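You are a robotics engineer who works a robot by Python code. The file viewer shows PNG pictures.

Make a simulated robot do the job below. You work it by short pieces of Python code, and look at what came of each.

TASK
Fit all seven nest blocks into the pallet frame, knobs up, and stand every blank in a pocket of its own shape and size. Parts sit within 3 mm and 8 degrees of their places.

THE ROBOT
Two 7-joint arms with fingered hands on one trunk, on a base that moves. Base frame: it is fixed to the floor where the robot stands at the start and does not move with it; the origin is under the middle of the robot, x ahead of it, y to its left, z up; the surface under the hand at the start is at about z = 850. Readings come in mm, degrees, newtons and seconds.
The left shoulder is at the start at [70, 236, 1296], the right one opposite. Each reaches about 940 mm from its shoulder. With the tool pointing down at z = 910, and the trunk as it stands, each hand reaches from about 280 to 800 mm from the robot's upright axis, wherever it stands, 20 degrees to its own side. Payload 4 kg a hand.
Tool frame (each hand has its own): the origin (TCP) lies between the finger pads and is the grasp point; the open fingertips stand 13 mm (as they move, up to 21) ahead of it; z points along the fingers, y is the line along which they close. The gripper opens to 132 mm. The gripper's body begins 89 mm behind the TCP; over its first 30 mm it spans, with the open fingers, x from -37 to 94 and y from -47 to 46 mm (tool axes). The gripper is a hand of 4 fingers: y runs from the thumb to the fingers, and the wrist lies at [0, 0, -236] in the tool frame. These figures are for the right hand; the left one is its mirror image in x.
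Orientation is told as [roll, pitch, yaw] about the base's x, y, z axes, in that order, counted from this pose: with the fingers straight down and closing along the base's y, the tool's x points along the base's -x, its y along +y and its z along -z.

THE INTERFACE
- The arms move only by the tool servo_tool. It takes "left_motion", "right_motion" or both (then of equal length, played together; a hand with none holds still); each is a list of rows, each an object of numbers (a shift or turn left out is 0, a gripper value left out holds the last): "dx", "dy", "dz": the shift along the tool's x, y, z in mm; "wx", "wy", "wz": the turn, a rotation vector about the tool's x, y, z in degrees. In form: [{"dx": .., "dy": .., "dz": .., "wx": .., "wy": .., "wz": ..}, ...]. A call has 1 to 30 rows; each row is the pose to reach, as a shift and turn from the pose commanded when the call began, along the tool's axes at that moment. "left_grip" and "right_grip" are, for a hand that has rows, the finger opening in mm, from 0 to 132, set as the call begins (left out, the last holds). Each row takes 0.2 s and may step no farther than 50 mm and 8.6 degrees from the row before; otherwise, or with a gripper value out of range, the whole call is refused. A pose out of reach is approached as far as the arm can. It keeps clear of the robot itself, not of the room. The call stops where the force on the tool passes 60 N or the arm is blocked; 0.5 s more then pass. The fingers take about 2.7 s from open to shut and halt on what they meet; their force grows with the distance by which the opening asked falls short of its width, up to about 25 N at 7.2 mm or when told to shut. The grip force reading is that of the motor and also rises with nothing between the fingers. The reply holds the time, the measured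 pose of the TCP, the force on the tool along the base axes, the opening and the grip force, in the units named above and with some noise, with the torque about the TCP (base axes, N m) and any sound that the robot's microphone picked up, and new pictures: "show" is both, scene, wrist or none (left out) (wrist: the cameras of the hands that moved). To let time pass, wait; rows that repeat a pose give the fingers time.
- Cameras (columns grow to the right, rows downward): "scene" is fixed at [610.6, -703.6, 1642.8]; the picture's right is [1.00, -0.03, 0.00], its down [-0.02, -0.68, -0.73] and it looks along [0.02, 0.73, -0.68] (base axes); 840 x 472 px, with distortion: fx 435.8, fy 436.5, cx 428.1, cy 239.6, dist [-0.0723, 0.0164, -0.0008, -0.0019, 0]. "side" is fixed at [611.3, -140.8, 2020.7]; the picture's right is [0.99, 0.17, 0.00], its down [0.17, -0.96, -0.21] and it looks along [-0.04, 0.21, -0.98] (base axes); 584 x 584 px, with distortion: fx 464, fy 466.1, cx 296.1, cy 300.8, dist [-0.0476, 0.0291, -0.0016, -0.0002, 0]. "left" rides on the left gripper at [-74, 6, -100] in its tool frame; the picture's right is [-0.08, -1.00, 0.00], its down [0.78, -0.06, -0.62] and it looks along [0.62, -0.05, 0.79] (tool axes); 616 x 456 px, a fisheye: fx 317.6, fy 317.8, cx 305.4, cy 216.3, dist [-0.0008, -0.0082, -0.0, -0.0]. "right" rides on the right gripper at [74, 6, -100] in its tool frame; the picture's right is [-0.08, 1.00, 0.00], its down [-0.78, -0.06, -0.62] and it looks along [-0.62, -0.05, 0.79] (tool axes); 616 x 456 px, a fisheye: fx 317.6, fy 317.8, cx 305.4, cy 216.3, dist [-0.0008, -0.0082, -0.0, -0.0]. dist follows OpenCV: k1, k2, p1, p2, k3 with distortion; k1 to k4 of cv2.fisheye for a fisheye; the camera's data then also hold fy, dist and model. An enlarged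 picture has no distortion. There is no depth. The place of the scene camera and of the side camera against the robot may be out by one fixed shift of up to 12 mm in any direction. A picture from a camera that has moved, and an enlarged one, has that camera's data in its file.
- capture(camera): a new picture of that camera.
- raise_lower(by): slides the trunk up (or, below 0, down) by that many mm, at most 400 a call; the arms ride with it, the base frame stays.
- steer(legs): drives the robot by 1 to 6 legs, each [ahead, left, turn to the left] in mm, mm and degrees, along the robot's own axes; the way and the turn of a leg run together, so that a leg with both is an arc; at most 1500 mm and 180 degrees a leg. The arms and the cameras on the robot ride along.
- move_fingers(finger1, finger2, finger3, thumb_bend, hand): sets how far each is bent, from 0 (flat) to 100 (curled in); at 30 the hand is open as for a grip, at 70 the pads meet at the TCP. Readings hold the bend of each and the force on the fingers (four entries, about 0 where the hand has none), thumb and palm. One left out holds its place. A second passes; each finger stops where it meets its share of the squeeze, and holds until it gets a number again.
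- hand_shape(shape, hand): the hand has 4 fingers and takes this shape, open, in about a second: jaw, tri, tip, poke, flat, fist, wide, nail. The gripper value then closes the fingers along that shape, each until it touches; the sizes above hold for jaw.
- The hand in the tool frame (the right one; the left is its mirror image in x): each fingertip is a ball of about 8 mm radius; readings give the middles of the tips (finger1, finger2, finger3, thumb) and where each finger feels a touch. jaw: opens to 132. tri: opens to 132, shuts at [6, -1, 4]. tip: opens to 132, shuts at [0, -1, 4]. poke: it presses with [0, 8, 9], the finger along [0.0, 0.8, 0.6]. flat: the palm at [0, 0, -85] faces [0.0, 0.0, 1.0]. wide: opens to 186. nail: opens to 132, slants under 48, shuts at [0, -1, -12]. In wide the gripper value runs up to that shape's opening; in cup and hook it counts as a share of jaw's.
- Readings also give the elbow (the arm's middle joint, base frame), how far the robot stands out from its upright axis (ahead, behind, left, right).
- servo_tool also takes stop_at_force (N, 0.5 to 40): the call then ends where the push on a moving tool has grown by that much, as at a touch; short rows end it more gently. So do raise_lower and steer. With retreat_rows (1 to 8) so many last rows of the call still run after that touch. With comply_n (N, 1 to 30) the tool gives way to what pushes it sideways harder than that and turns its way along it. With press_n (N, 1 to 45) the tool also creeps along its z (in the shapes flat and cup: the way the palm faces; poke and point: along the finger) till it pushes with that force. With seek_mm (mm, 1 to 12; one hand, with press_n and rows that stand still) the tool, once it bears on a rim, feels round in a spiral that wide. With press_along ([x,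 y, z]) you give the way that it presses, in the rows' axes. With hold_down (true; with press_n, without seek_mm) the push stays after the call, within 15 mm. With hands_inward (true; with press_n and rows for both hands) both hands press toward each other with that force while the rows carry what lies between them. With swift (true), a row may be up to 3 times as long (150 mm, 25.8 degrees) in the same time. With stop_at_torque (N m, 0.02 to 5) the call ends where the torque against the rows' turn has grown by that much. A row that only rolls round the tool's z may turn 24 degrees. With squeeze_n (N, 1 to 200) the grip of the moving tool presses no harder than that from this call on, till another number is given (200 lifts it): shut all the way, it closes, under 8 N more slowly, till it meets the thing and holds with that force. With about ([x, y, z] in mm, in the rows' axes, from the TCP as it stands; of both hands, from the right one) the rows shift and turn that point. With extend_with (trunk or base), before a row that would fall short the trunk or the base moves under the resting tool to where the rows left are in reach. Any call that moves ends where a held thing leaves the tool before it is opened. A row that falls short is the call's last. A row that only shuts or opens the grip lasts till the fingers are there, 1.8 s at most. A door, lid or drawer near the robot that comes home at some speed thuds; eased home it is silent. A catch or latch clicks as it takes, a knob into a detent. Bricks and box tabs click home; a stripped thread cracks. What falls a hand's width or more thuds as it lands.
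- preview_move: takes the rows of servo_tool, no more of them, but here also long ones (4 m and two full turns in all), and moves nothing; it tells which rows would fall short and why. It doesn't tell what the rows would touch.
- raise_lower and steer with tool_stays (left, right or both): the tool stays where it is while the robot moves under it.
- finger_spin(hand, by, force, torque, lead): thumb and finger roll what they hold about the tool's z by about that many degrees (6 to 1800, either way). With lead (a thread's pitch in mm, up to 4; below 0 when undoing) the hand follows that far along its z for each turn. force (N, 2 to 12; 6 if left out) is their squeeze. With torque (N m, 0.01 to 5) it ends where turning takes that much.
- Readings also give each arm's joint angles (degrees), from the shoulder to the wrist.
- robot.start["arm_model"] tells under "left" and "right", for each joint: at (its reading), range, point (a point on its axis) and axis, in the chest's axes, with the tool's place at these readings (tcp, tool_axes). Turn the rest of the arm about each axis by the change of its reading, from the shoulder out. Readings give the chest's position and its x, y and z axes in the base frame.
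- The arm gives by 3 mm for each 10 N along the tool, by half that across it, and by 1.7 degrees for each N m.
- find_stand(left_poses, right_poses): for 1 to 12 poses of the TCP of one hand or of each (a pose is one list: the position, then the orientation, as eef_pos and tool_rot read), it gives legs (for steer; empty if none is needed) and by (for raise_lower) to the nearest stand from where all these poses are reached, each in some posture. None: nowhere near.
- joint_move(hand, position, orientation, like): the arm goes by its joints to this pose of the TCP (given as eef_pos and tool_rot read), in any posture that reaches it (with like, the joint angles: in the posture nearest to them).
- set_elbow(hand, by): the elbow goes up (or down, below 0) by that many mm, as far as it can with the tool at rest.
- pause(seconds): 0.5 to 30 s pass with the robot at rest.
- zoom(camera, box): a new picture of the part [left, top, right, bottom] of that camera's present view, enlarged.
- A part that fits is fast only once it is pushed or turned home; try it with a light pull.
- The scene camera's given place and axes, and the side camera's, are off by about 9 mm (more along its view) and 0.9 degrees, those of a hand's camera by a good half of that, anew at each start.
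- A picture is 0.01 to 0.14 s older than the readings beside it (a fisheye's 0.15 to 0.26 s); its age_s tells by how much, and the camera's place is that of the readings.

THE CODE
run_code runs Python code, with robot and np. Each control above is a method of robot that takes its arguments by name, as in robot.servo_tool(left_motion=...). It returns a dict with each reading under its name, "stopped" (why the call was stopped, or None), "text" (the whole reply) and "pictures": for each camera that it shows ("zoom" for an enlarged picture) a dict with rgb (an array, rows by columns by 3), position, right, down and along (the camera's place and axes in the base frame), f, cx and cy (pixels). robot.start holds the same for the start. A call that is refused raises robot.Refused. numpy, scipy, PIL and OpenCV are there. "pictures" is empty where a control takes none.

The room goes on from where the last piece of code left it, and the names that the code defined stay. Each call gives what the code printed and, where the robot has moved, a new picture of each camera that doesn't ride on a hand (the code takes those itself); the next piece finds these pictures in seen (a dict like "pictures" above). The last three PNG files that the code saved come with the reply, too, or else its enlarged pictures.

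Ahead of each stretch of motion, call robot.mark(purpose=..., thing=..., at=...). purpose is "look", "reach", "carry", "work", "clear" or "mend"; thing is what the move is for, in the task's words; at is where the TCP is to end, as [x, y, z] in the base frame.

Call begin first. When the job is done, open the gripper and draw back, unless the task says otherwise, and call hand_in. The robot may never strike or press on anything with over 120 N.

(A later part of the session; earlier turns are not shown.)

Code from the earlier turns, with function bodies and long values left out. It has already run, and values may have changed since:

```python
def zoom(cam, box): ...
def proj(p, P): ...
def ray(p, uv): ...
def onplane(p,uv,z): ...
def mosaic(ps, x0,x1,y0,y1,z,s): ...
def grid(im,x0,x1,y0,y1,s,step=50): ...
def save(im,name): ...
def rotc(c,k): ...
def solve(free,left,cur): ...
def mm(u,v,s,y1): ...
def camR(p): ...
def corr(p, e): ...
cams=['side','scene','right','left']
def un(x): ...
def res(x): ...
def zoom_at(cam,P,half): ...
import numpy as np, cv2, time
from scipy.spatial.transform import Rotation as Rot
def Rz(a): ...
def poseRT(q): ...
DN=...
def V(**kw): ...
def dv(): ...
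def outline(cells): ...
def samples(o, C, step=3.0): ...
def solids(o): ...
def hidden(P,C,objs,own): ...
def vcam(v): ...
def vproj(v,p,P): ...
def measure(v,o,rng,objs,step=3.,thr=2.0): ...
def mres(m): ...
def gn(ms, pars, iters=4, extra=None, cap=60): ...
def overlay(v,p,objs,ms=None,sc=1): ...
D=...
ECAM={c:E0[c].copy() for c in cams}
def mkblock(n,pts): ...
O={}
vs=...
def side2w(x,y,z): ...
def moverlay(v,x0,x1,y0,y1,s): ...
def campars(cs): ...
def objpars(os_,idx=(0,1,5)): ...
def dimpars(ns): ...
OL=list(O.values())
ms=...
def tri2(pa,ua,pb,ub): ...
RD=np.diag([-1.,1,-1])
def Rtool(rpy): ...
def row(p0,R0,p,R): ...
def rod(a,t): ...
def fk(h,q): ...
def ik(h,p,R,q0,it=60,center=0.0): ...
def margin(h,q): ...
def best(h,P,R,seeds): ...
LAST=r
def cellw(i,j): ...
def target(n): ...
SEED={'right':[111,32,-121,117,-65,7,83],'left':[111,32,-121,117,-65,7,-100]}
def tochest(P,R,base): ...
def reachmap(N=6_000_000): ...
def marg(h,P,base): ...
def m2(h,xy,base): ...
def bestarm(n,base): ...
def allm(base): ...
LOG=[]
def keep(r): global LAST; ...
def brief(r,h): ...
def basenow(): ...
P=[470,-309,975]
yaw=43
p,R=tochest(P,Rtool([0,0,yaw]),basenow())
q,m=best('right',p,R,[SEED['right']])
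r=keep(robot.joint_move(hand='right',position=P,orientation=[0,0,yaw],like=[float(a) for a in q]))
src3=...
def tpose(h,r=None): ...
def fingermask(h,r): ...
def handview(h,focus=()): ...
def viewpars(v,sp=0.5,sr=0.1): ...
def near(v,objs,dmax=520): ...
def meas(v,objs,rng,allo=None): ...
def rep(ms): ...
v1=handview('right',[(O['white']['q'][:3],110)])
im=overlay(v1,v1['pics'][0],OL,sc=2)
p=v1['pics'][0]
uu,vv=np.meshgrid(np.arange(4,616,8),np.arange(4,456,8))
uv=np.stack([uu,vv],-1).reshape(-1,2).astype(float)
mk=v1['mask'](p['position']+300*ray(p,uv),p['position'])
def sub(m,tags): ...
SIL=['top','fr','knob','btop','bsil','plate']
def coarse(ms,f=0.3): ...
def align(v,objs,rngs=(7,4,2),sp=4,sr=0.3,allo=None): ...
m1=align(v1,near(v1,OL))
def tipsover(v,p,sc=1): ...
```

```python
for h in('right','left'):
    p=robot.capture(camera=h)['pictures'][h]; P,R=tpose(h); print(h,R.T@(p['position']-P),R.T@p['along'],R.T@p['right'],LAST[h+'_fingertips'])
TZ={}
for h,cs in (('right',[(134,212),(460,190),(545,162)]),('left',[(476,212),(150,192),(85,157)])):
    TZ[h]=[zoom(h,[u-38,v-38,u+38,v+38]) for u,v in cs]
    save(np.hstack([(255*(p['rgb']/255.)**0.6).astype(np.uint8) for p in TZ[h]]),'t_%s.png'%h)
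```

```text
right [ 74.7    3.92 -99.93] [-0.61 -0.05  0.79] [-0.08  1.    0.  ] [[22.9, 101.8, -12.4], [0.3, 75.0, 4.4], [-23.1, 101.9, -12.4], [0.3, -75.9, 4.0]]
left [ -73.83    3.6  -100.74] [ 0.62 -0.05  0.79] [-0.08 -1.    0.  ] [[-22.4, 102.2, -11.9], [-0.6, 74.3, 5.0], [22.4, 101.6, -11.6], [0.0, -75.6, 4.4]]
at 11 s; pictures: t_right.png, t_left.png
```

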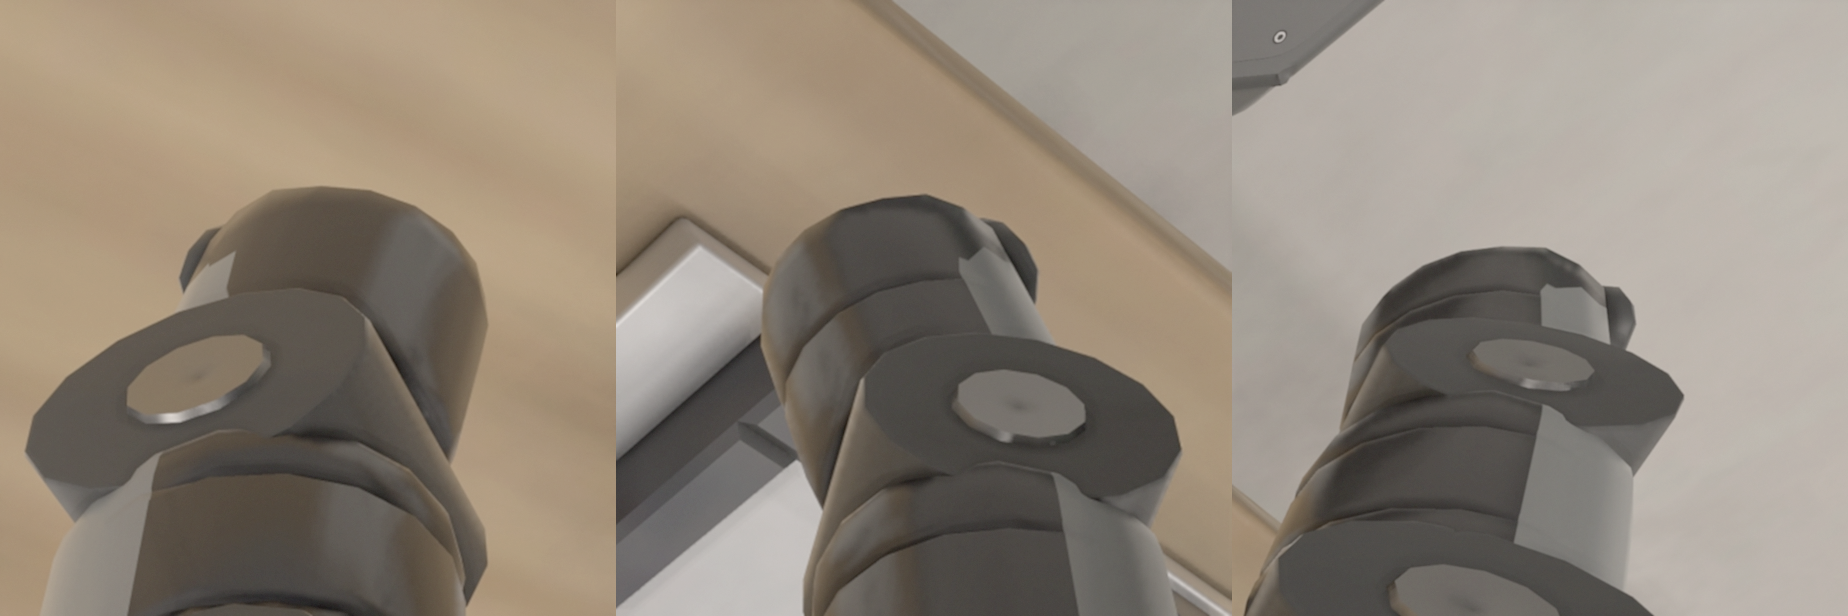

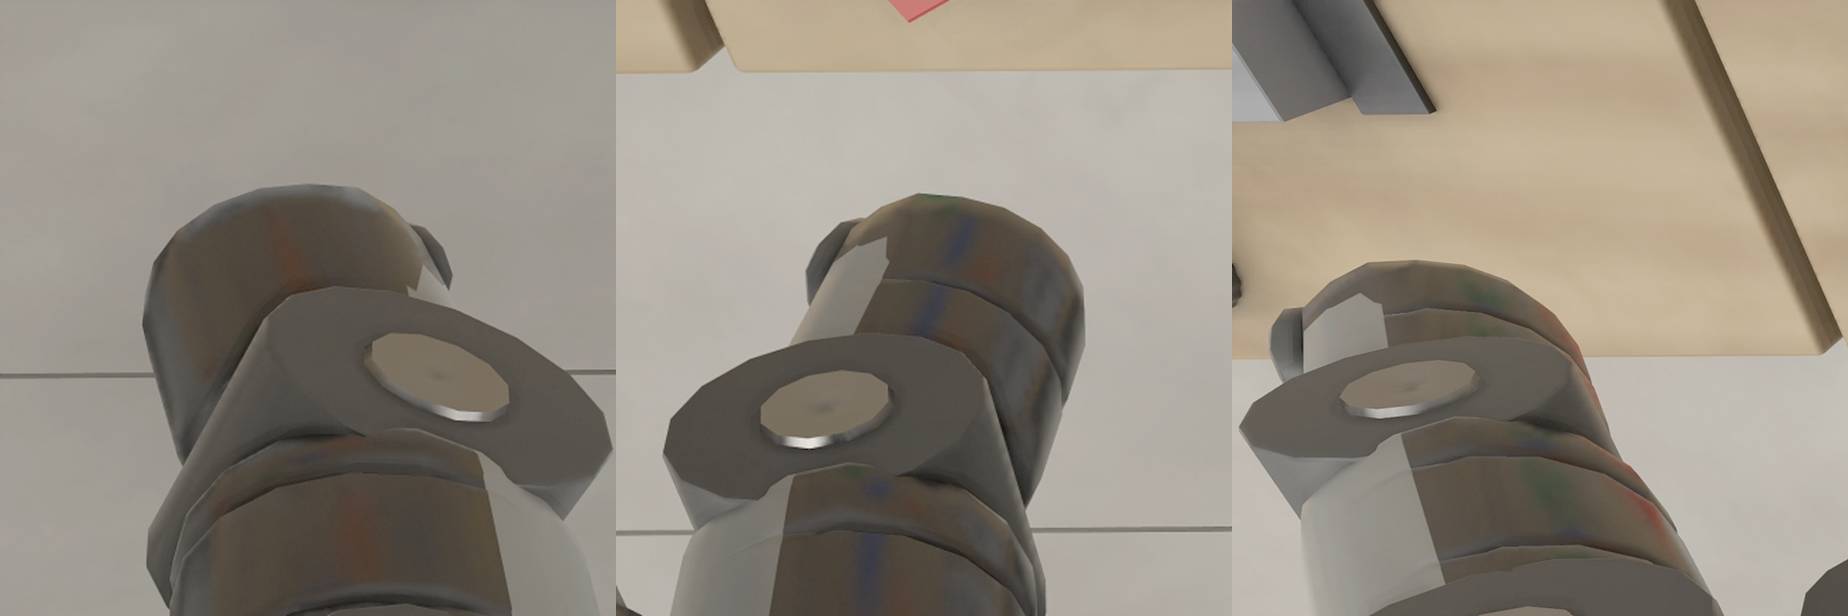

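```python
arcs={'right':[[(220,228),(270,193),(320,186),(372,191),(420,213),(455,242),(478,275),(488,322)],
 [(146,335),(148,290),(163,253),(190,227),(226,208),(262,198),(310,195),(348,208),(375,232)],
 [(130,326),(158,285),(190,265),(230,252),(275,247),(315,250),(348,270),(372,290)]],
 'left':[[(412,226),(392,204),(358,188),(310,184),(258,190),(212,206),(176,230),(153,263),(143,322)],
 [(243,222),(272,203),(303,193),(345,197),(390,208),(427,229),(454,256),(468,290),(468,335)],
 [(72,305),(98,282),(138,264),(180,260),(225,265),(265,277),(305,301),(335,330)]]}
RAD=np.array([9.,8.])
TIPOBS=[]
for h in arcs:
    P,R=tpose(h); sx=1 if h=='right' else -1
    for p,a,t,k in zip(TZ[h],arcs[h],([0,-75.8,4.1],[0,74.4,4.8],[23*sx,101.9,-12.1]),(0,1,1)):
        TIPOBS.append((h,p,ray(p,np.array(a,float))@camR(p),P+R@np.array(t),k))
def tipres():
    out=[]
    for h,p,d,c,k in TIPOBS:
        q=corr(p,ECAM[h]); dw=d@camR(q).T; out+=list((np.linalg.norm(np.cross(dw,c-q['position']),axis=1)-RAD[k])/1.2)
    return np.array(out)
for c in('right','left'): vs[c]['e']=np.zeros(6)
def campars(cs):
    out=[]
    for c in cs:
        s=(6,0.6) if c in('side','scene') else (6,0.4)
        for i in range(6): out.append(([ECAM[c]],i,0,s[i//3],lambda m,c=c:m['v']['cam']==c))
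    return out
MS0=[m for v in vs.values() for o in OL for m in [measure(v,o,1.2,OL)] if m and len(m['w'])>=6]
pars=campars(cams)+objpars(OL)+dimpars([n for n in DN if n not in('one','pa')])+[([o['q'] for o in OL],2,0,None,lambda m:True)]+viewpars(v1)+viewpars(vs['right'])+viewpars(vs['left'])+[([RAD],0,9,1,lambda m:False),([RAD],1,8,1,lambda m:False)]
sd=gn(MS0+m1,pars,8,extra=tipres)
for c in cams: print(c,ECAM[c])
print(sd[:24].reshape(4,6)); print(RAD,tipres()*1.2)
print(v1['e'],vs['right']['e'],vs['left']['e'])
print({k:round(float(v),2) for k,v in D.items()}); print(O['white']['q'],O['frame']['q'])
for h in('right','left'):
    p=corr(TZ[h][0],ECAM[h]); P,R=tpose(h); print(h,R.T@(p['position']-P),R.T@p['along']*100,R.T@p['right']*100)
save(tipsover(v1,v1['pics'][0],2),'m3.png')
```

```text
side [-0.11 -3.36  9.19  0.24  0.2   0.25]
scene [  0.24 -14.85  13.13  -0.03   0.2    0.56]
right [ 7.8   0.14 -3.16 -0.2  -0.17  0.28]
left [-7.18 -0.28 -3.92  0.11  0.08  0.4 ]
[[1.33 1.05 1.36 0.05 0.07 0.09]
 [1.26 0.75 1.28 0.02 0.07 0.07]
 [0.5  0.56 0.62 0.08 0.09 0.1 ]
 [0.54 0.59 0.6  0.12 0.11 0.11]]
[9.67 8.43] [ 0.11  0.58  0.45  0.47  0.32  0.33  0.43  0.39  0.33  0.68  0.97  0.86  0.63  0.46  0.37 -0.02 -0.65 -0.29  0.03 -0.02 -0.15 -0.18 -0.04 -0.44 -0.37  0.41
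  0.6   0.4  -0.24 -0.64 -0.7  -0.59 -0.65 -0.71 -0.26 -0.03  0.13 -0.14 -0.03  0.1   0.22  0.08 -0.22  0.54  0.43  0.3  -0.01 -0.33 -0.54 -0.85 -0.96]
[ 0.45 -0.3  -0.3  -0.05  0.06 -0.03] [-0.44  0.24 -0.32 -0.02 -0.03 -0.03] [-0.01 -0.12  0.66 -0.03  0.02  0.  ]
{'c': 45.88, 'g': 0.32, 'hb': 19.84, 'fa': 92.13, 'fb': 183.93, 'hp': 6.73, 'hw': 18.16, 'pw': 22.43, 'hpost': 17.29, 'pa': 105.0, 'pb': 213.35, 'rs': 11.82, 'rl': 15.75, 'sq': 12.02, 'hex': 13.49, 'hbl': 45.81, 'Prs': 12.31, 'Prl': 16.35, 'Psq': 12.4, 'Phex': 13.86, 'rk': 8.88, 'hk': 44.55, 'one': 1.0}
[ 469.18 -298.82  851.77    0.      0.     -2.23] [531.72  36.65 851.77   0.     0.     4.5 ]
right [  75.93   11.84 -102.49] [-61.74  -5.11  78.5 ] [-8.18 99.67  0.06]
left [ -75.91   10.95 -103.66] [61.46 -4.67 78.75] [ -7.23 -99.74  -0.27]
at 11 s; pictures: m3.png
```

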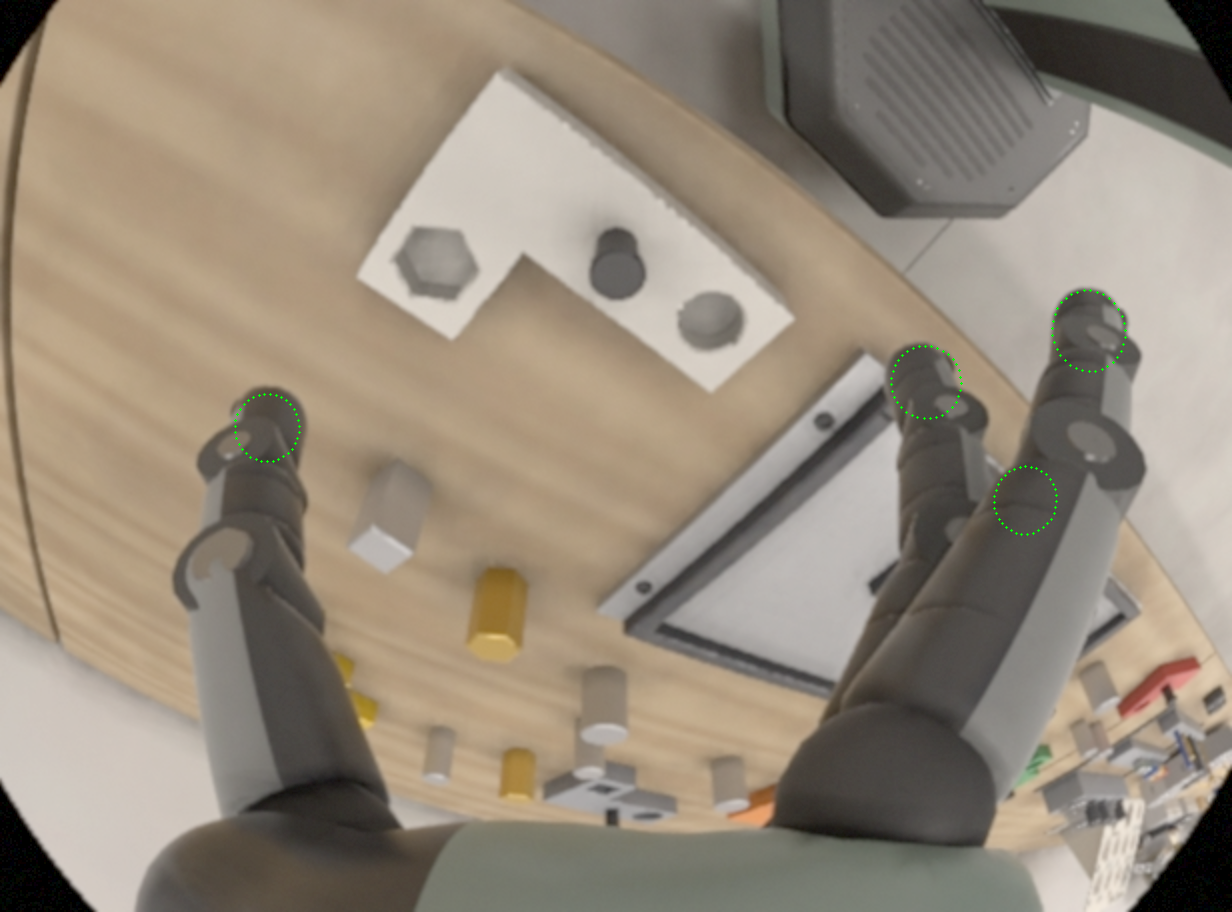

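```python
src4=r'''
def vtool(v):
    R,C=vcam(v); Rm,m=MOUNT[v['cam']]; Rt=R@Rm.T; return C-Rt@m,Rt
def yawof(R): return np.degrees(np.arctan2(-R[1,0],-R[0,0]))
def rpyof(R): return Rot.from_matrix(R@RD.T).as_euler('xyz',degrees=True)
def rounded(W,rad):
    W=[np.array(w,float) for w in W]; out=[W[0]]
    for i in range(1,len(W)-1):
        a,b=W[i-1]-W[i],W[i+1]-W[i]; la,lb=np.linalg.norm(a),np.linalg.norm(b); r=rad[i-1] if np.ndim(rad) else rad
        A=W[i]+a/la*min(r,la*(0.8 if i==1 else 0.5)); B=W[i]+b/lb*min(r,lb*(0.8 if i==len(W)-2 else 0.5))
        for s in np.linspace(0,1,12): out.append((1-s)**2*A+2*s*(1-s)*W[i]+s*s*B)
    out.append(W[-1]); return np.array(out)
def plan(p0,R0,W,R1,dyaw=None,rad=40,vmax=38,nmin=3,turn=(0,1),wmax=8.2):
    # poses along a rounded path with a soft start and end; the turn is spread over the share "turn" of the rows
    C=rounded([p0]+list(W),rad); s=np.r_[0,np.cumsum(np.linalg.norm(np.diff(C,axis=0),axis=1))]; L=s[-1]
    if dyaw is None: dyaw=(yawof(R1)-yawof(R0)+180)%360-180
    rest=Rot.from_matrix((Rz(dyaw)@R0).T@R1).as_rotvec()
    def ease(t,a=0.25):
        t=np.clip(t,0,1); v=1/(1-a); return np.where(t<a,v*t*t/(2*a),np.where(t>1-a,1-v*(1-t)**2/(2*a),v*(t-a/2)))
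    for n in range(nmin,61):
        t=np.arange(n+1)/n; u=ease(t); k=ease((t-turn[0])/(turn[1]-turn[0]),0.12)
        if np.diff(u).max()*L<=vmax and np.diff(k).max()*(abs(dyaw)+np.degrees(np.linalg.norm(rest)))<=wmax: break
    P=np.stack([np.interp(u*L,s,C[:,i]) for i in range(3)],1)
    return [(P[i],Rz(dyaw*k[i])@R0@Rot.from_rotvec(rest*k[i]).as_matrix()) for i in range(1,n+1)]
def rows(p0,R0,poses): return [row(p0,R0,p,R) for p,R in poses]
def run(h,p0,R0,poses,grip=None,check=True,**kw):
    rw=rows(p0,R0,poses); assert len(rw)<=30,len(rw)
    if check:
        pv=robot.preview_move(**{h+'_motion':rw})
        if 'fall short' in pv['text'] and 'row' in pv['text'].split('\n')[0]: raise RuntimeError(pv['text'])
    a={h+'_motion':rw}
    if grip is not None: a[h+'_grip']=float(grip)
    r=keep(robot.servo_tool(**a,**kw)); brief(r,h); return r
def fl(P): return [round(float(a),1) for a in P]
'''
exec(src4); open('lib4.py','w').write(src4)
MOUNT={}
for h in('right','left'):
    p=corr(TZ[h][0],ECAM[h]); P,R=tpose(h); MOUNT[h]=(R.T@camR(p),R.T@(p['position']-P))
p0,R0=vtool(v1); print(p0,rpyof(R0))
goal=O['white']['q'][:3]+[0,0,D['hb']+25]
ps=plan(p0,R0,[goal],Rtool([0,0,43]),nmin=9)
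print(robot.preview_move(right_motion=rows(p0,R0,ps))['text'])
robot.mark(purpose='reach',thing='white nest block',at=fl(goal))
r=run('right',p0,R0,ps,grip=44,check=False)
v2=handview('right',[(O['white']['q'][:3]+[0,0,30],70)])
m2_=align(v2,near(v2,OL,400),rngs=(3,2),sp=1.5,sr=0.2); print(v2['e']); rep(m2_)
p0,R0=vtool(v2); print(p0,rpyof(R0),'knob in tool',R0.T@(O['white']['q'][:3]+[0,0,D['hb']]-p0))
save(overlay(v2,v2['pics'][0],OL,sc=2),'m1.png'); save(tipsover(v2,v2['pics'][-1],1),'m2.png'); save(zoom_at('scene',goal,40)['rgb'],'m3.png')
```

```text
[ 470.17 -307.62  975.4 ] [ 0.   -0.03 42.77]
every row is in reach
right fingertips at the last pose, as now bent (base frame): [[382.0, -242.0, 908.0], [418.0, -246.0, 891.0], [416.0, -210.0, 908.0], [521.0, -356.0, 892.0]]
t 13.4 stopped None | pos [467.9, -299.3, 897.4] rot [0.2, 0.1, 43.3] F [-0.1, 0.9, -0.6] M [0.01, 0.02, -0.03] w 46.0 gf 0.0 
   tips [0.2, 29.1, 4.6] [0.2, -34.0, 3.2] ff [0.0, 0.0, 0.1, 0.0, 0.1, 0.1] q [93.0, 70.6, -121.3, 124.4, -65.4, -14.8, 7.2]
    ["right joints allow a turn about the tool's z of: [160.0, -180.0]"]
[ 0.31  1.49  1.21  0.02 -0.09  0.07]
[('white', 197, 0.03), ('hex3', 77, 0.17)]
[ 468.21 -297.11  898.09] [ 0.23 -0.02 43.2 ] knob in tool [ 0.47 -2.02 26.47]
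at 13 s; pictures: scene, side, m1.png, m2.png, m3.png
```

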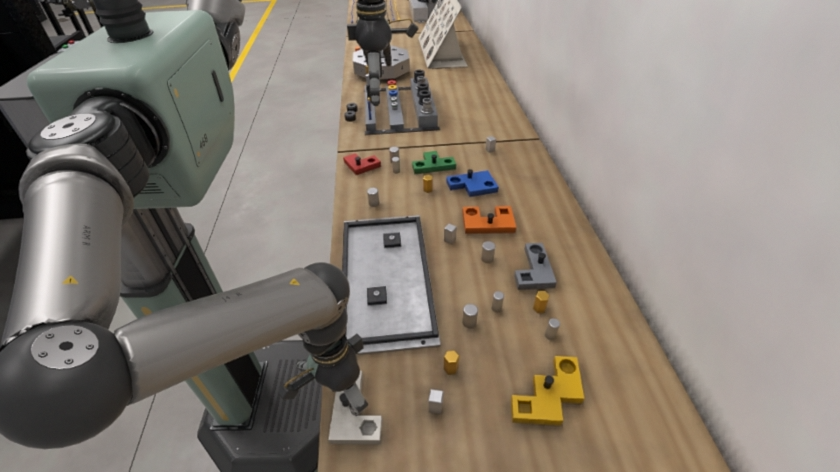

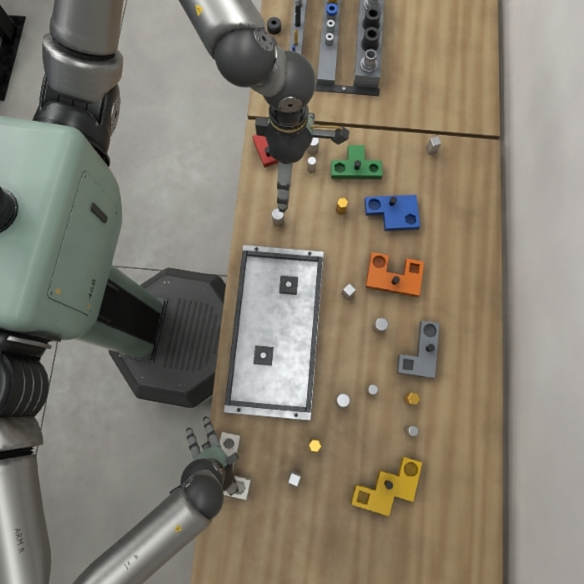

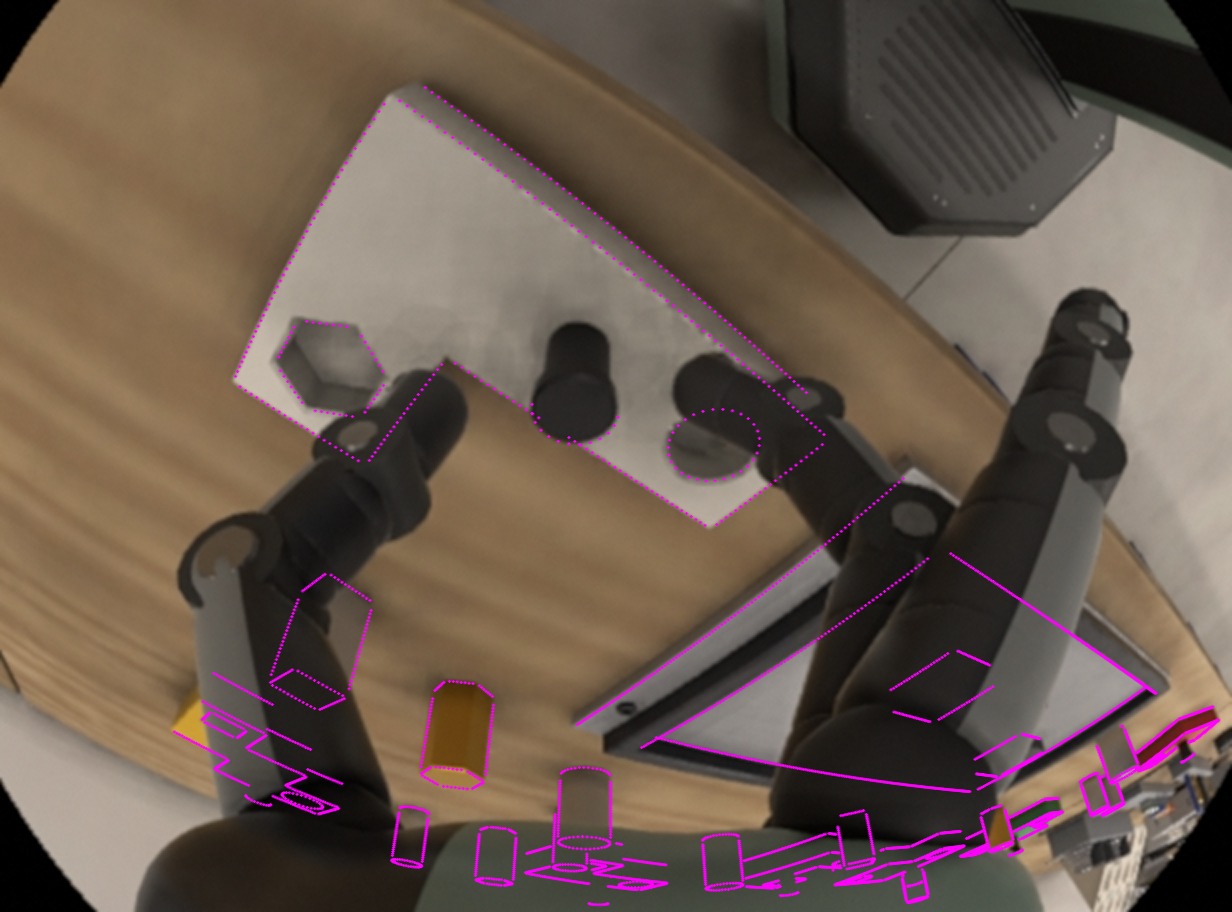

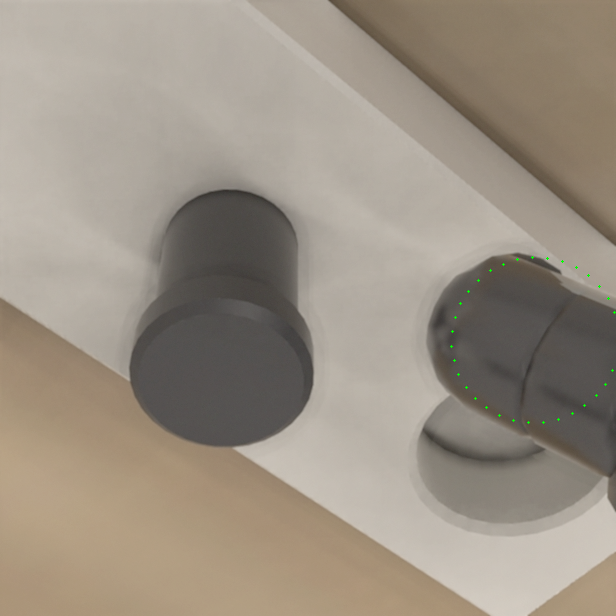

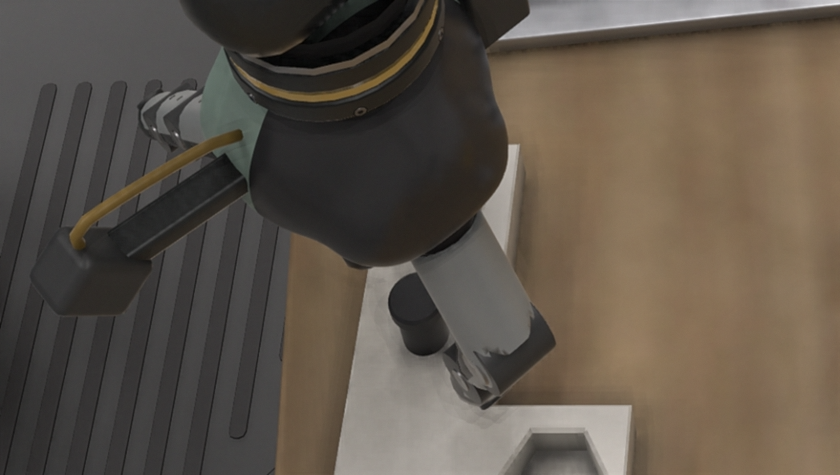

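```python
r=keep(robot.servo_tool(right_motion=[dict(dx=0.2,dy=-0.2,dz=5),dict(dx=0.3,dy=-0.4,dz=9)])); brief(r,'right')
r=keep(robot.servo_tool(right_motion=[dict(dz=0)],right_grip=0)); brief(r,'right')
def freepars(o,st=1.0): return [([o['q']],i,o['q'][i],(5,5,5,st,st,5)[i],lambda m,o=o:m['o'] is o) for i in range(6)]
v3=handview('right',[(O['white']['q'][:3]+[0,0,30],70)])
v3['e'][:]=v2['e']
m3=align(v3,near(v3,OL,400),rngs=(3,2),sp=1.5,sr=0.2); print(v3['e']); rep(m3)
p0,R0=vtool(v3); print(p0,rpyof(R0),'knob in tool',R0.T@(O['white']['q'][:3]+[0,0,D['hb']]-p0))
save(overlay(v3,v3['pics'][0],OL,sc=2),'m1.png'); save(tipsover(v3,v3['pics'][-1],1),'m2.png'); save(zoom_at('scene',goal,40)['rgb'],'m3.png')
```

```text
t 14.2 stopped None | pos [469.5, -299.1, 887.4] rot [0.3, 0.1, 43.2] F [0.8, -0.3, 0.1] M [0.01, -0.01, 0.03] w 44.8 gf 0.1 
   tips [-0.6, 30.2, 4.9] [-0.1, -31.4, 2.4] ff [0.0, 0.1, 0.0, 0.0, 0.0, 0.0] q [91.6, 70.0, -121.6, 123.2, -63.8, -15.4, 6.2]
    ["right joints allow a turn about the tool's z of: [160.0, -180.0]"]
t 16.5 stopped None | pos [469.4, -299.1, 886.9] rot [0.3, 0.1, 43.2] F [0.4, -0.7, -1.1] M [0.0, 0.01, -0.02] w 12.3 gf 25.0 
   tips [-0.6, 11.5, 3.7] [0.1, -15.2, 2.6] ff [0.0, 21.2, 0.0, 0.1, 21.4, 0.0] q [91.6, 70.0, -121.6, 123.1, -63.8, -15.4, 6.1]
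    ["right joints allow a turn about the tool's z of: [160.0, -180.0]"]
[ 0.67  1.47  1.38  0.11 -0.11  0.  ]
[('white', 199, 0.09), ('hex3', 44, 0.47)]
[ 469.24 -297.87  887.93] [ 0.34 -0.15 43.16] knob in tool [ 0.74 -0.75 16.32]
at 17 s; pictures: scene, side, m1.png, m2.png, m3.png
```

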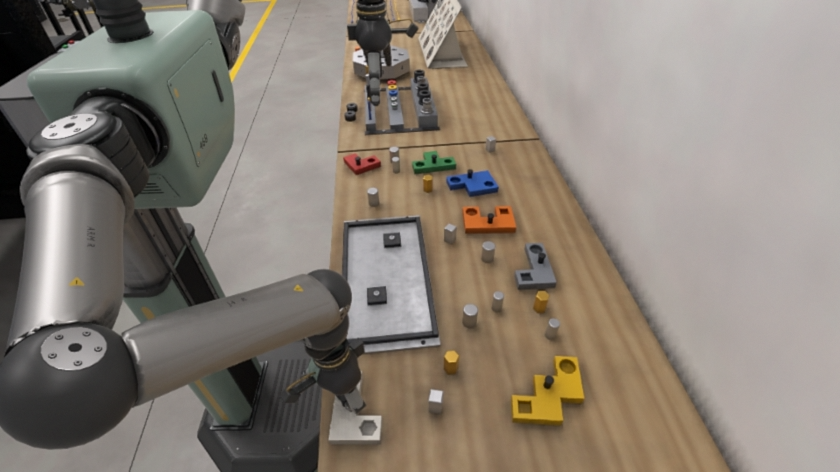

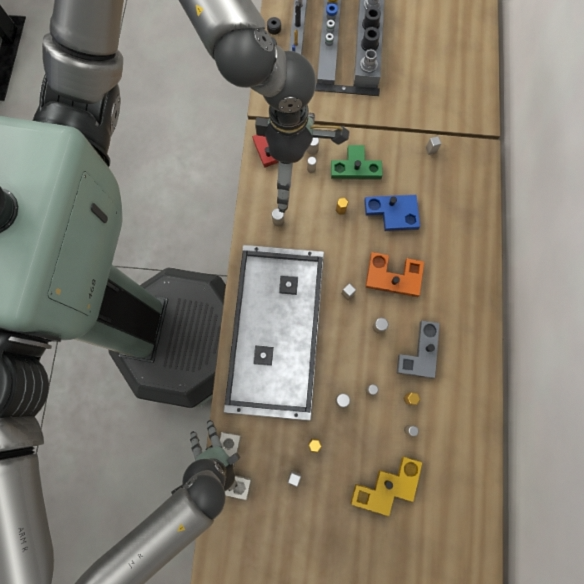

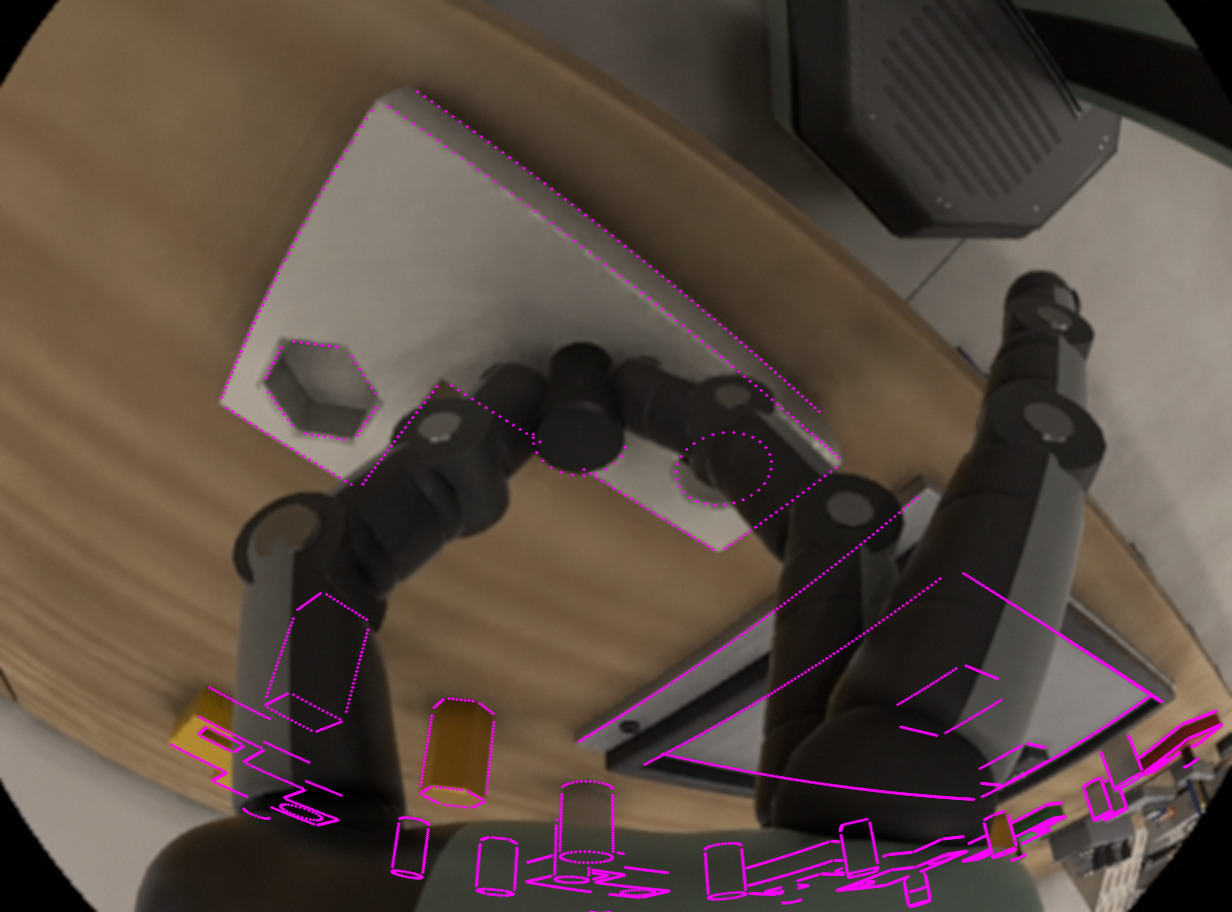

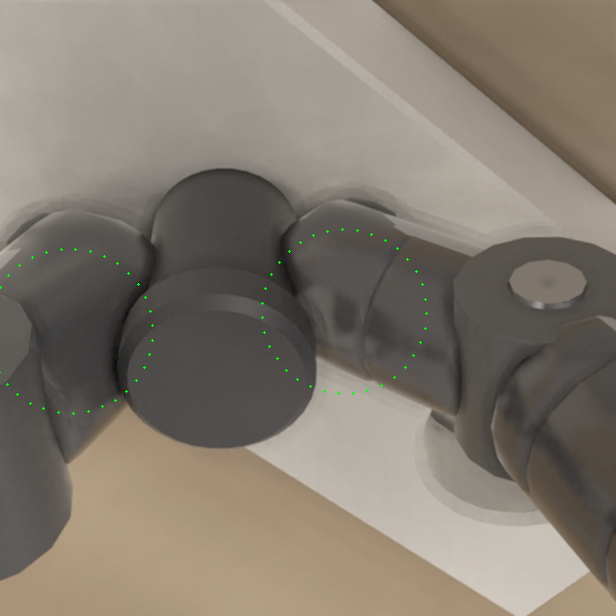

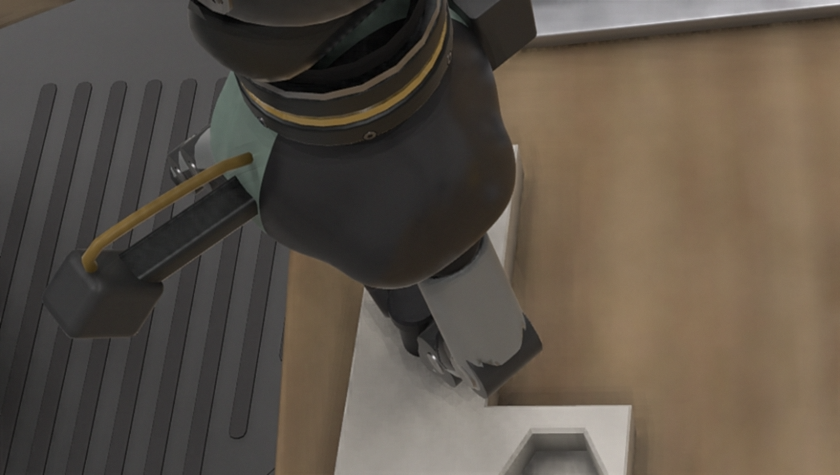

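```python
src5=r'''
def setq(o,R,T):
    th=np.degrees(np.arctan2(R[1,0]-R[0,1],R[0,0]+R[1,1])); th=o['q'][5]+(th-o['q'][5]+180)%360-180
    w=np.degrees(Rot.from_matrix(R@Rz(-th)).as_rotvec()); o['q'][:]=[*T,w[0],w[1],th]
def inhand(o,p,R):
    Ro,To=poseRT(o['q']); return R.T@Ro,R.T@(To-p)
def toolfor(G,T,th):
    R=Rz(th)@G[0].T; return np.array(T,float)-R@G[1],R
def heldview(h,o,G,focus,e0=None,rngs=(4,2.5,1.5),dmax=380,st=2.0):
    v=handview(h,focus)
    if e0 is not None: v['e'][:]=e0
    others=[a for a in near(v,OL,dmax) if a is not o]
    p,R=vtool(v); setq(o,R@G[0],p+R@G[1])
    for rng in rngs[:-1]: gn(coarse(meas(v,others,rng),1/rng),viewpars(v,2,0.15),4)
    p,R=vtool(v); setq(o,R@G[0],p+R@G[1]); fp=freepars(o,st)
    if o['kind'] in('rs','rl'): fp=fp[:5]
    for rng in rngs: gn(coarse(meas(v,[o],rng),1/rng),fp,4)
    for rng in(1.2,0.8):
        m=meas(v,others+[o],rng); sd=gn(m,viewpars(v,2,0.15)+fp,3)
    rep(m); print('e',v['e'],'sd',sd); v['ms']=m
    return v
'''
exec(src5); open('lib5.py','w').write(src5)
o=O['white']; p0,R0=vtool(v3); G=inhand(o,p0,R0)
T,th=target('white'); ZT=O['frame']['q'][2]
pg,Rg=toolfor(G,[T[0],T[1],ZT+27],th)
ps=plan(p0,R0,[p0+[0,0,48],[pg[0],pg[1],p0[2]+48],pg],Rg,rad=35,vmax=30,turn=(0.15,0.9))
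robot.mark(purpose='carry',thing='white nest block',at=fl(pg-[0,0,20]))
r=run('right',p0,R0,ps)
v4=heldview('right',o,G,[(np.r_[T[:2],ZT+47],100)],e0=v3['e'])
p0,R0=vtool(v4); G2=inhand(o,p0,R0); print('block',o['q'],'target',T,th); print('in hand',G[1],G2[1],np.degrees(Rot.from_matrix(G2[0]@G[0].T).as_rotvec()))
save(overlay(v4,v4['pics'][0],OL,sc=2),'m1.png'); save(overlay(v4,v4['pics'][-1],OL,sc=2),'m2.png'); save(zoom_at('scene',pg,50)['rgb'],'m3.png')
```

```text
t 19.7 stopped None | pos [471.5, -84.9, 913.3] rot [0.2, 0.4, 49.9] F [0.8, -0.9, -1.7] M [0.02, 0.04, 0.01] w 11.3 gf 25.2 
   tips [0.6, 11.2, 4.4] [0.1, -15.2, 2.6] ff [0.0, 21.3, 0.0, 0.1, 21.2, 0.1] q [90.8, 31.8, -114.9, 126.0, -69.5, -13.3, 41.8]
    ["right joints allow a turn about the tool's z of: [130.0, -220.0]"]
[('frame', 170, 0.03), ('rl4', 49, 0.13), ('hex3', 51, 0.38), ('white', 200, 0.03)]
e [ 2.64 -0.19  0.16 -0.    0.04  0.01] sd [0.31 0.43 0.5  0.08 0.08 0.06 0.51 0.27 0.77 0.68 0.44 0.24]
block [471.66 -85.3  877.58   0.38   0.27   5.28] target [472.11 -83.1  858.51] 4.500268376067836
in hand [ 0.79 -0.86 36.15] [ 0.83 -0.81 36.48] [-0.42 -0.61 -0.78]
at 20 s; pictures: scene, side, m1.png, m2.png, m3.png
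```

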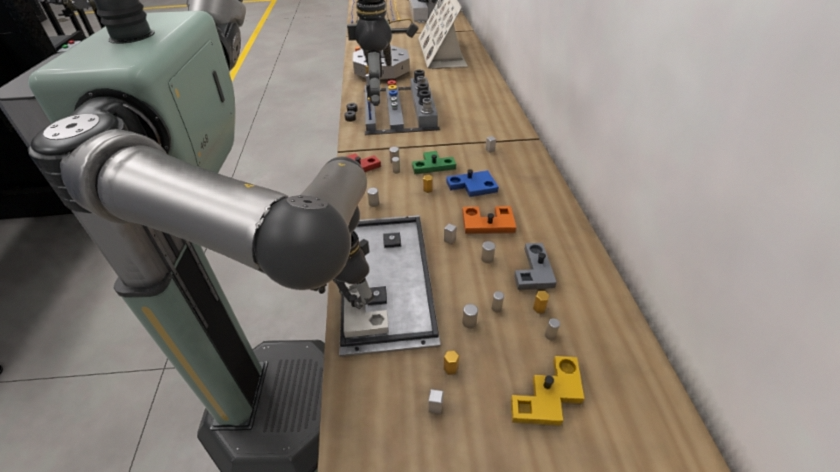

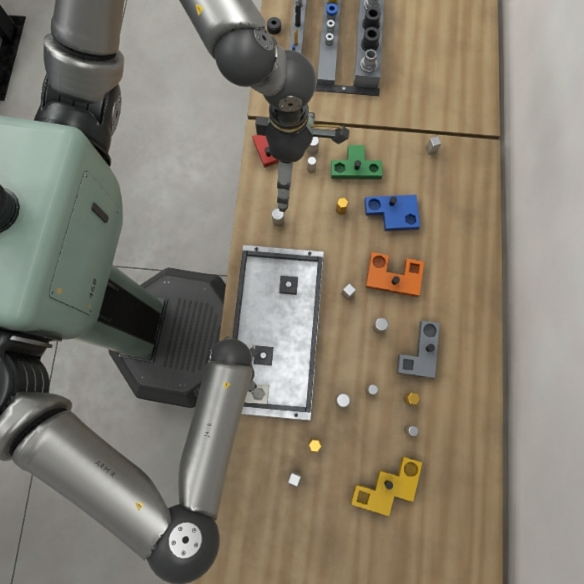

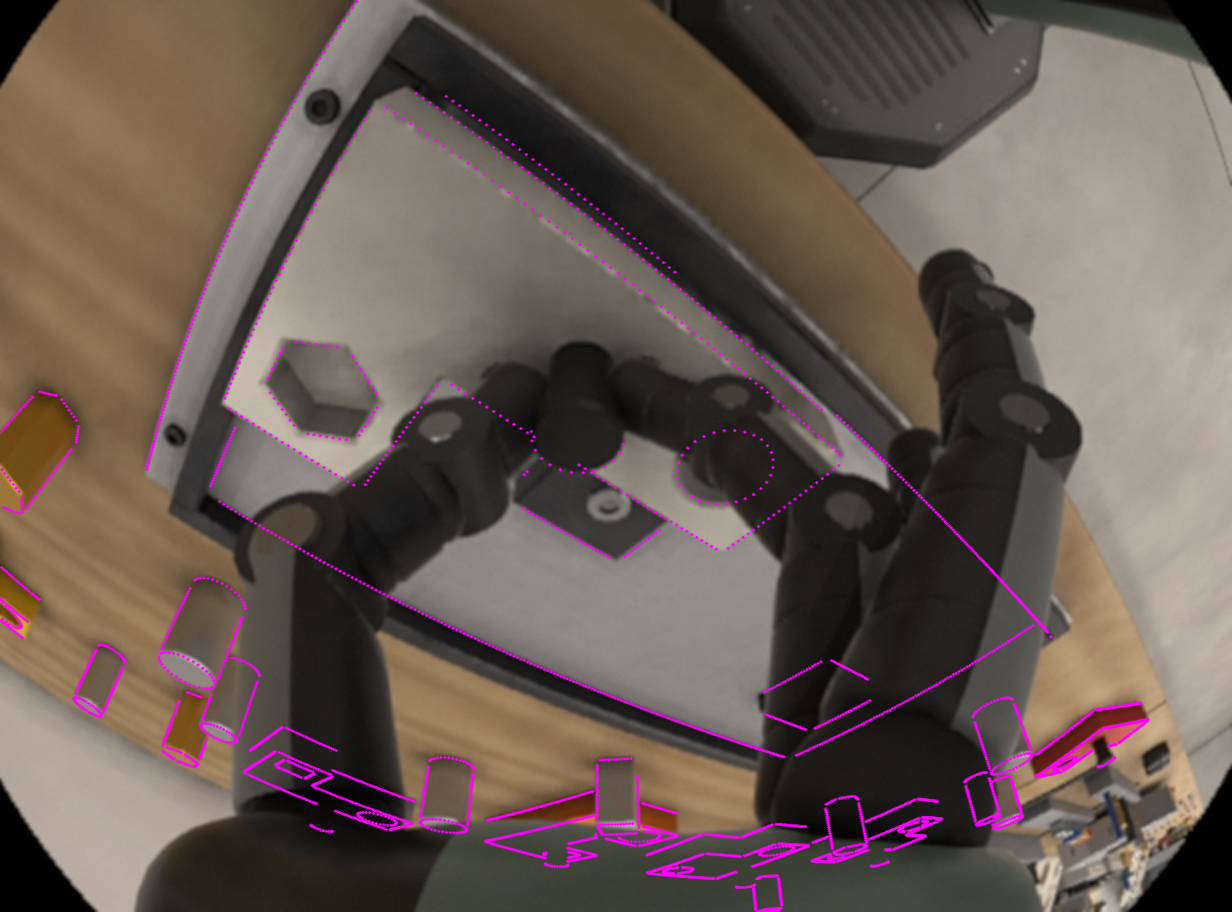

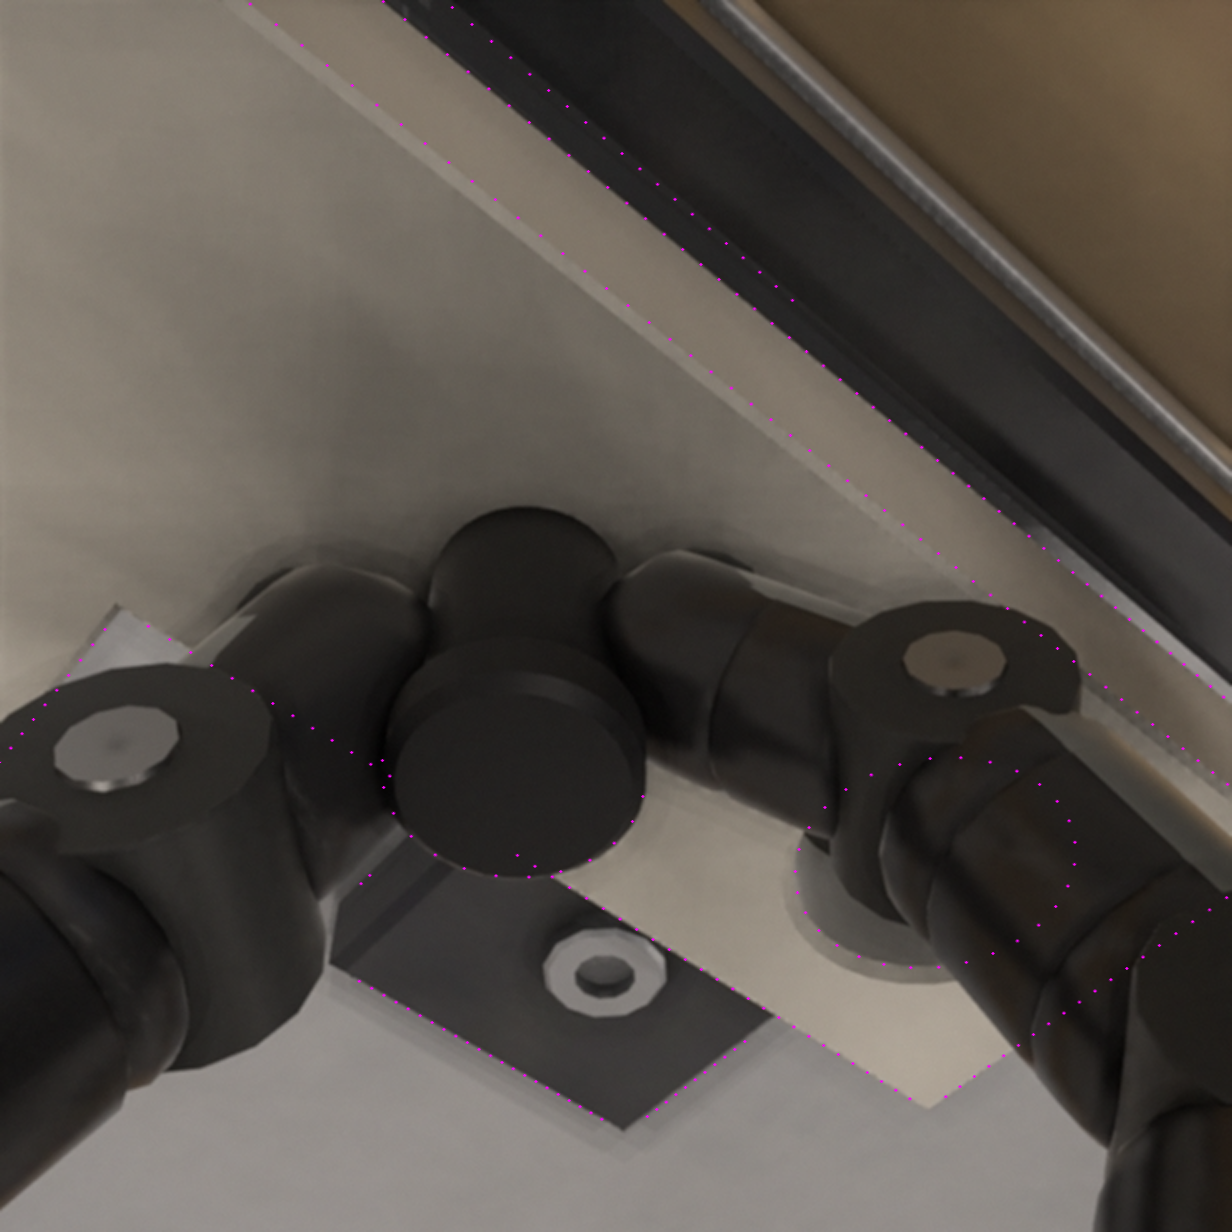

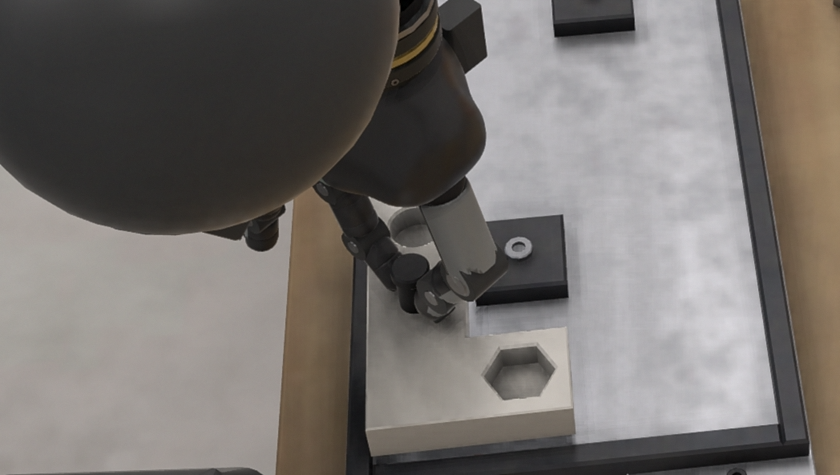

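```python
print(LAST['right_fingertips'])
G=G2
pg,Rg=toolfor(G,[T[0],T[1],ZT+20.5],th)
ps=[(np.r_[p0[:2]+(pg-p0)[:2]*0.7,p0[2]-1.5],Rg),(np.r_[pg[:2],p0[2]-3.5],Rg),(pg,Rg)]
rd0=np.array(LAST['right_eef_pos'])
r=run('right',p0,R0,ps,check=False)
print('asked',pg-p0,'read',np.array(r['right_eef_pos'])-rd0)
v5=heldview('right',o,G,[(np.r_[T[:2],ZT+47],100)],e0=v4['e'],rngs=(2,1.5))
p1,R1=vtool(v5); print('seen',p1-p0); p0,R0=p1,R1; G2=inhand(o,p0,R0); print('block',o['q'],'target',T,th); print('in hand',G[1],G2[1],np.degrees(Rot.from_matrix(G2[0]@G[0].T).as_rotvec()))
a=zoom('right',[150,10,270,130]); save(a['rgb'],'m1.png');save(zoom_at('scene',pg-[0,20,30],40)['rgb'],'m3.png')
```

```text
[[23.3, 76.6, 3.7], [0.6, 11.2, 4.4], [-22.6, 78.3, 3.9], [0.1, -15.2, 2.6]]
t 20.6 stopped None | pos [471.9, -81.7, 907.0] rot [-0.6, 0.2, 49.2] F [0.0, -0.4, -2.5] M [0.05, 0.03, 0.02] w 11.3 gf 25.2 
   tips [0.6, 11.2, 4.4] [0.1, -15.2, 2.6] ff [0.0, 21.1, 0.1, 0.1, 21.3, 0.0] q [90.0, 30.6, -115.2, 125.3, -69.6, -14.7, 43.3]
    ["right joints allow a turn about the tool's z of: [130.0, -220.0]"]
asked [ 0.31  2.43 -5.32] read [ 0.4  3.2 -6.3]
[('frame', 178, 0.05), ('rl4', 50, 0.14), ('hex3', 49, 0.47), ('white', 193, 0.02)]
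e [ 1.71  0.04  1.2  -0.05  0.02  0.15] sd [0.27 0.42 0.41 0.08 0.07 0.05 0.47 0.26 0.69 0.61 0.43 0.24]
seen [ 0.55  3.07 -4.59]
block [472.58 -82.53 873.02  -0.02  -0.39   4.42] target [472.11 -83.1  858.51] 4.500268376067836
in hand [ 0.83 -0.81 36.48] [ 0.85 -0.8  36.45] [-0.05 -0.05 -0.01]
at 21 s; pictures: scene, side, m1.png, m3.png
```

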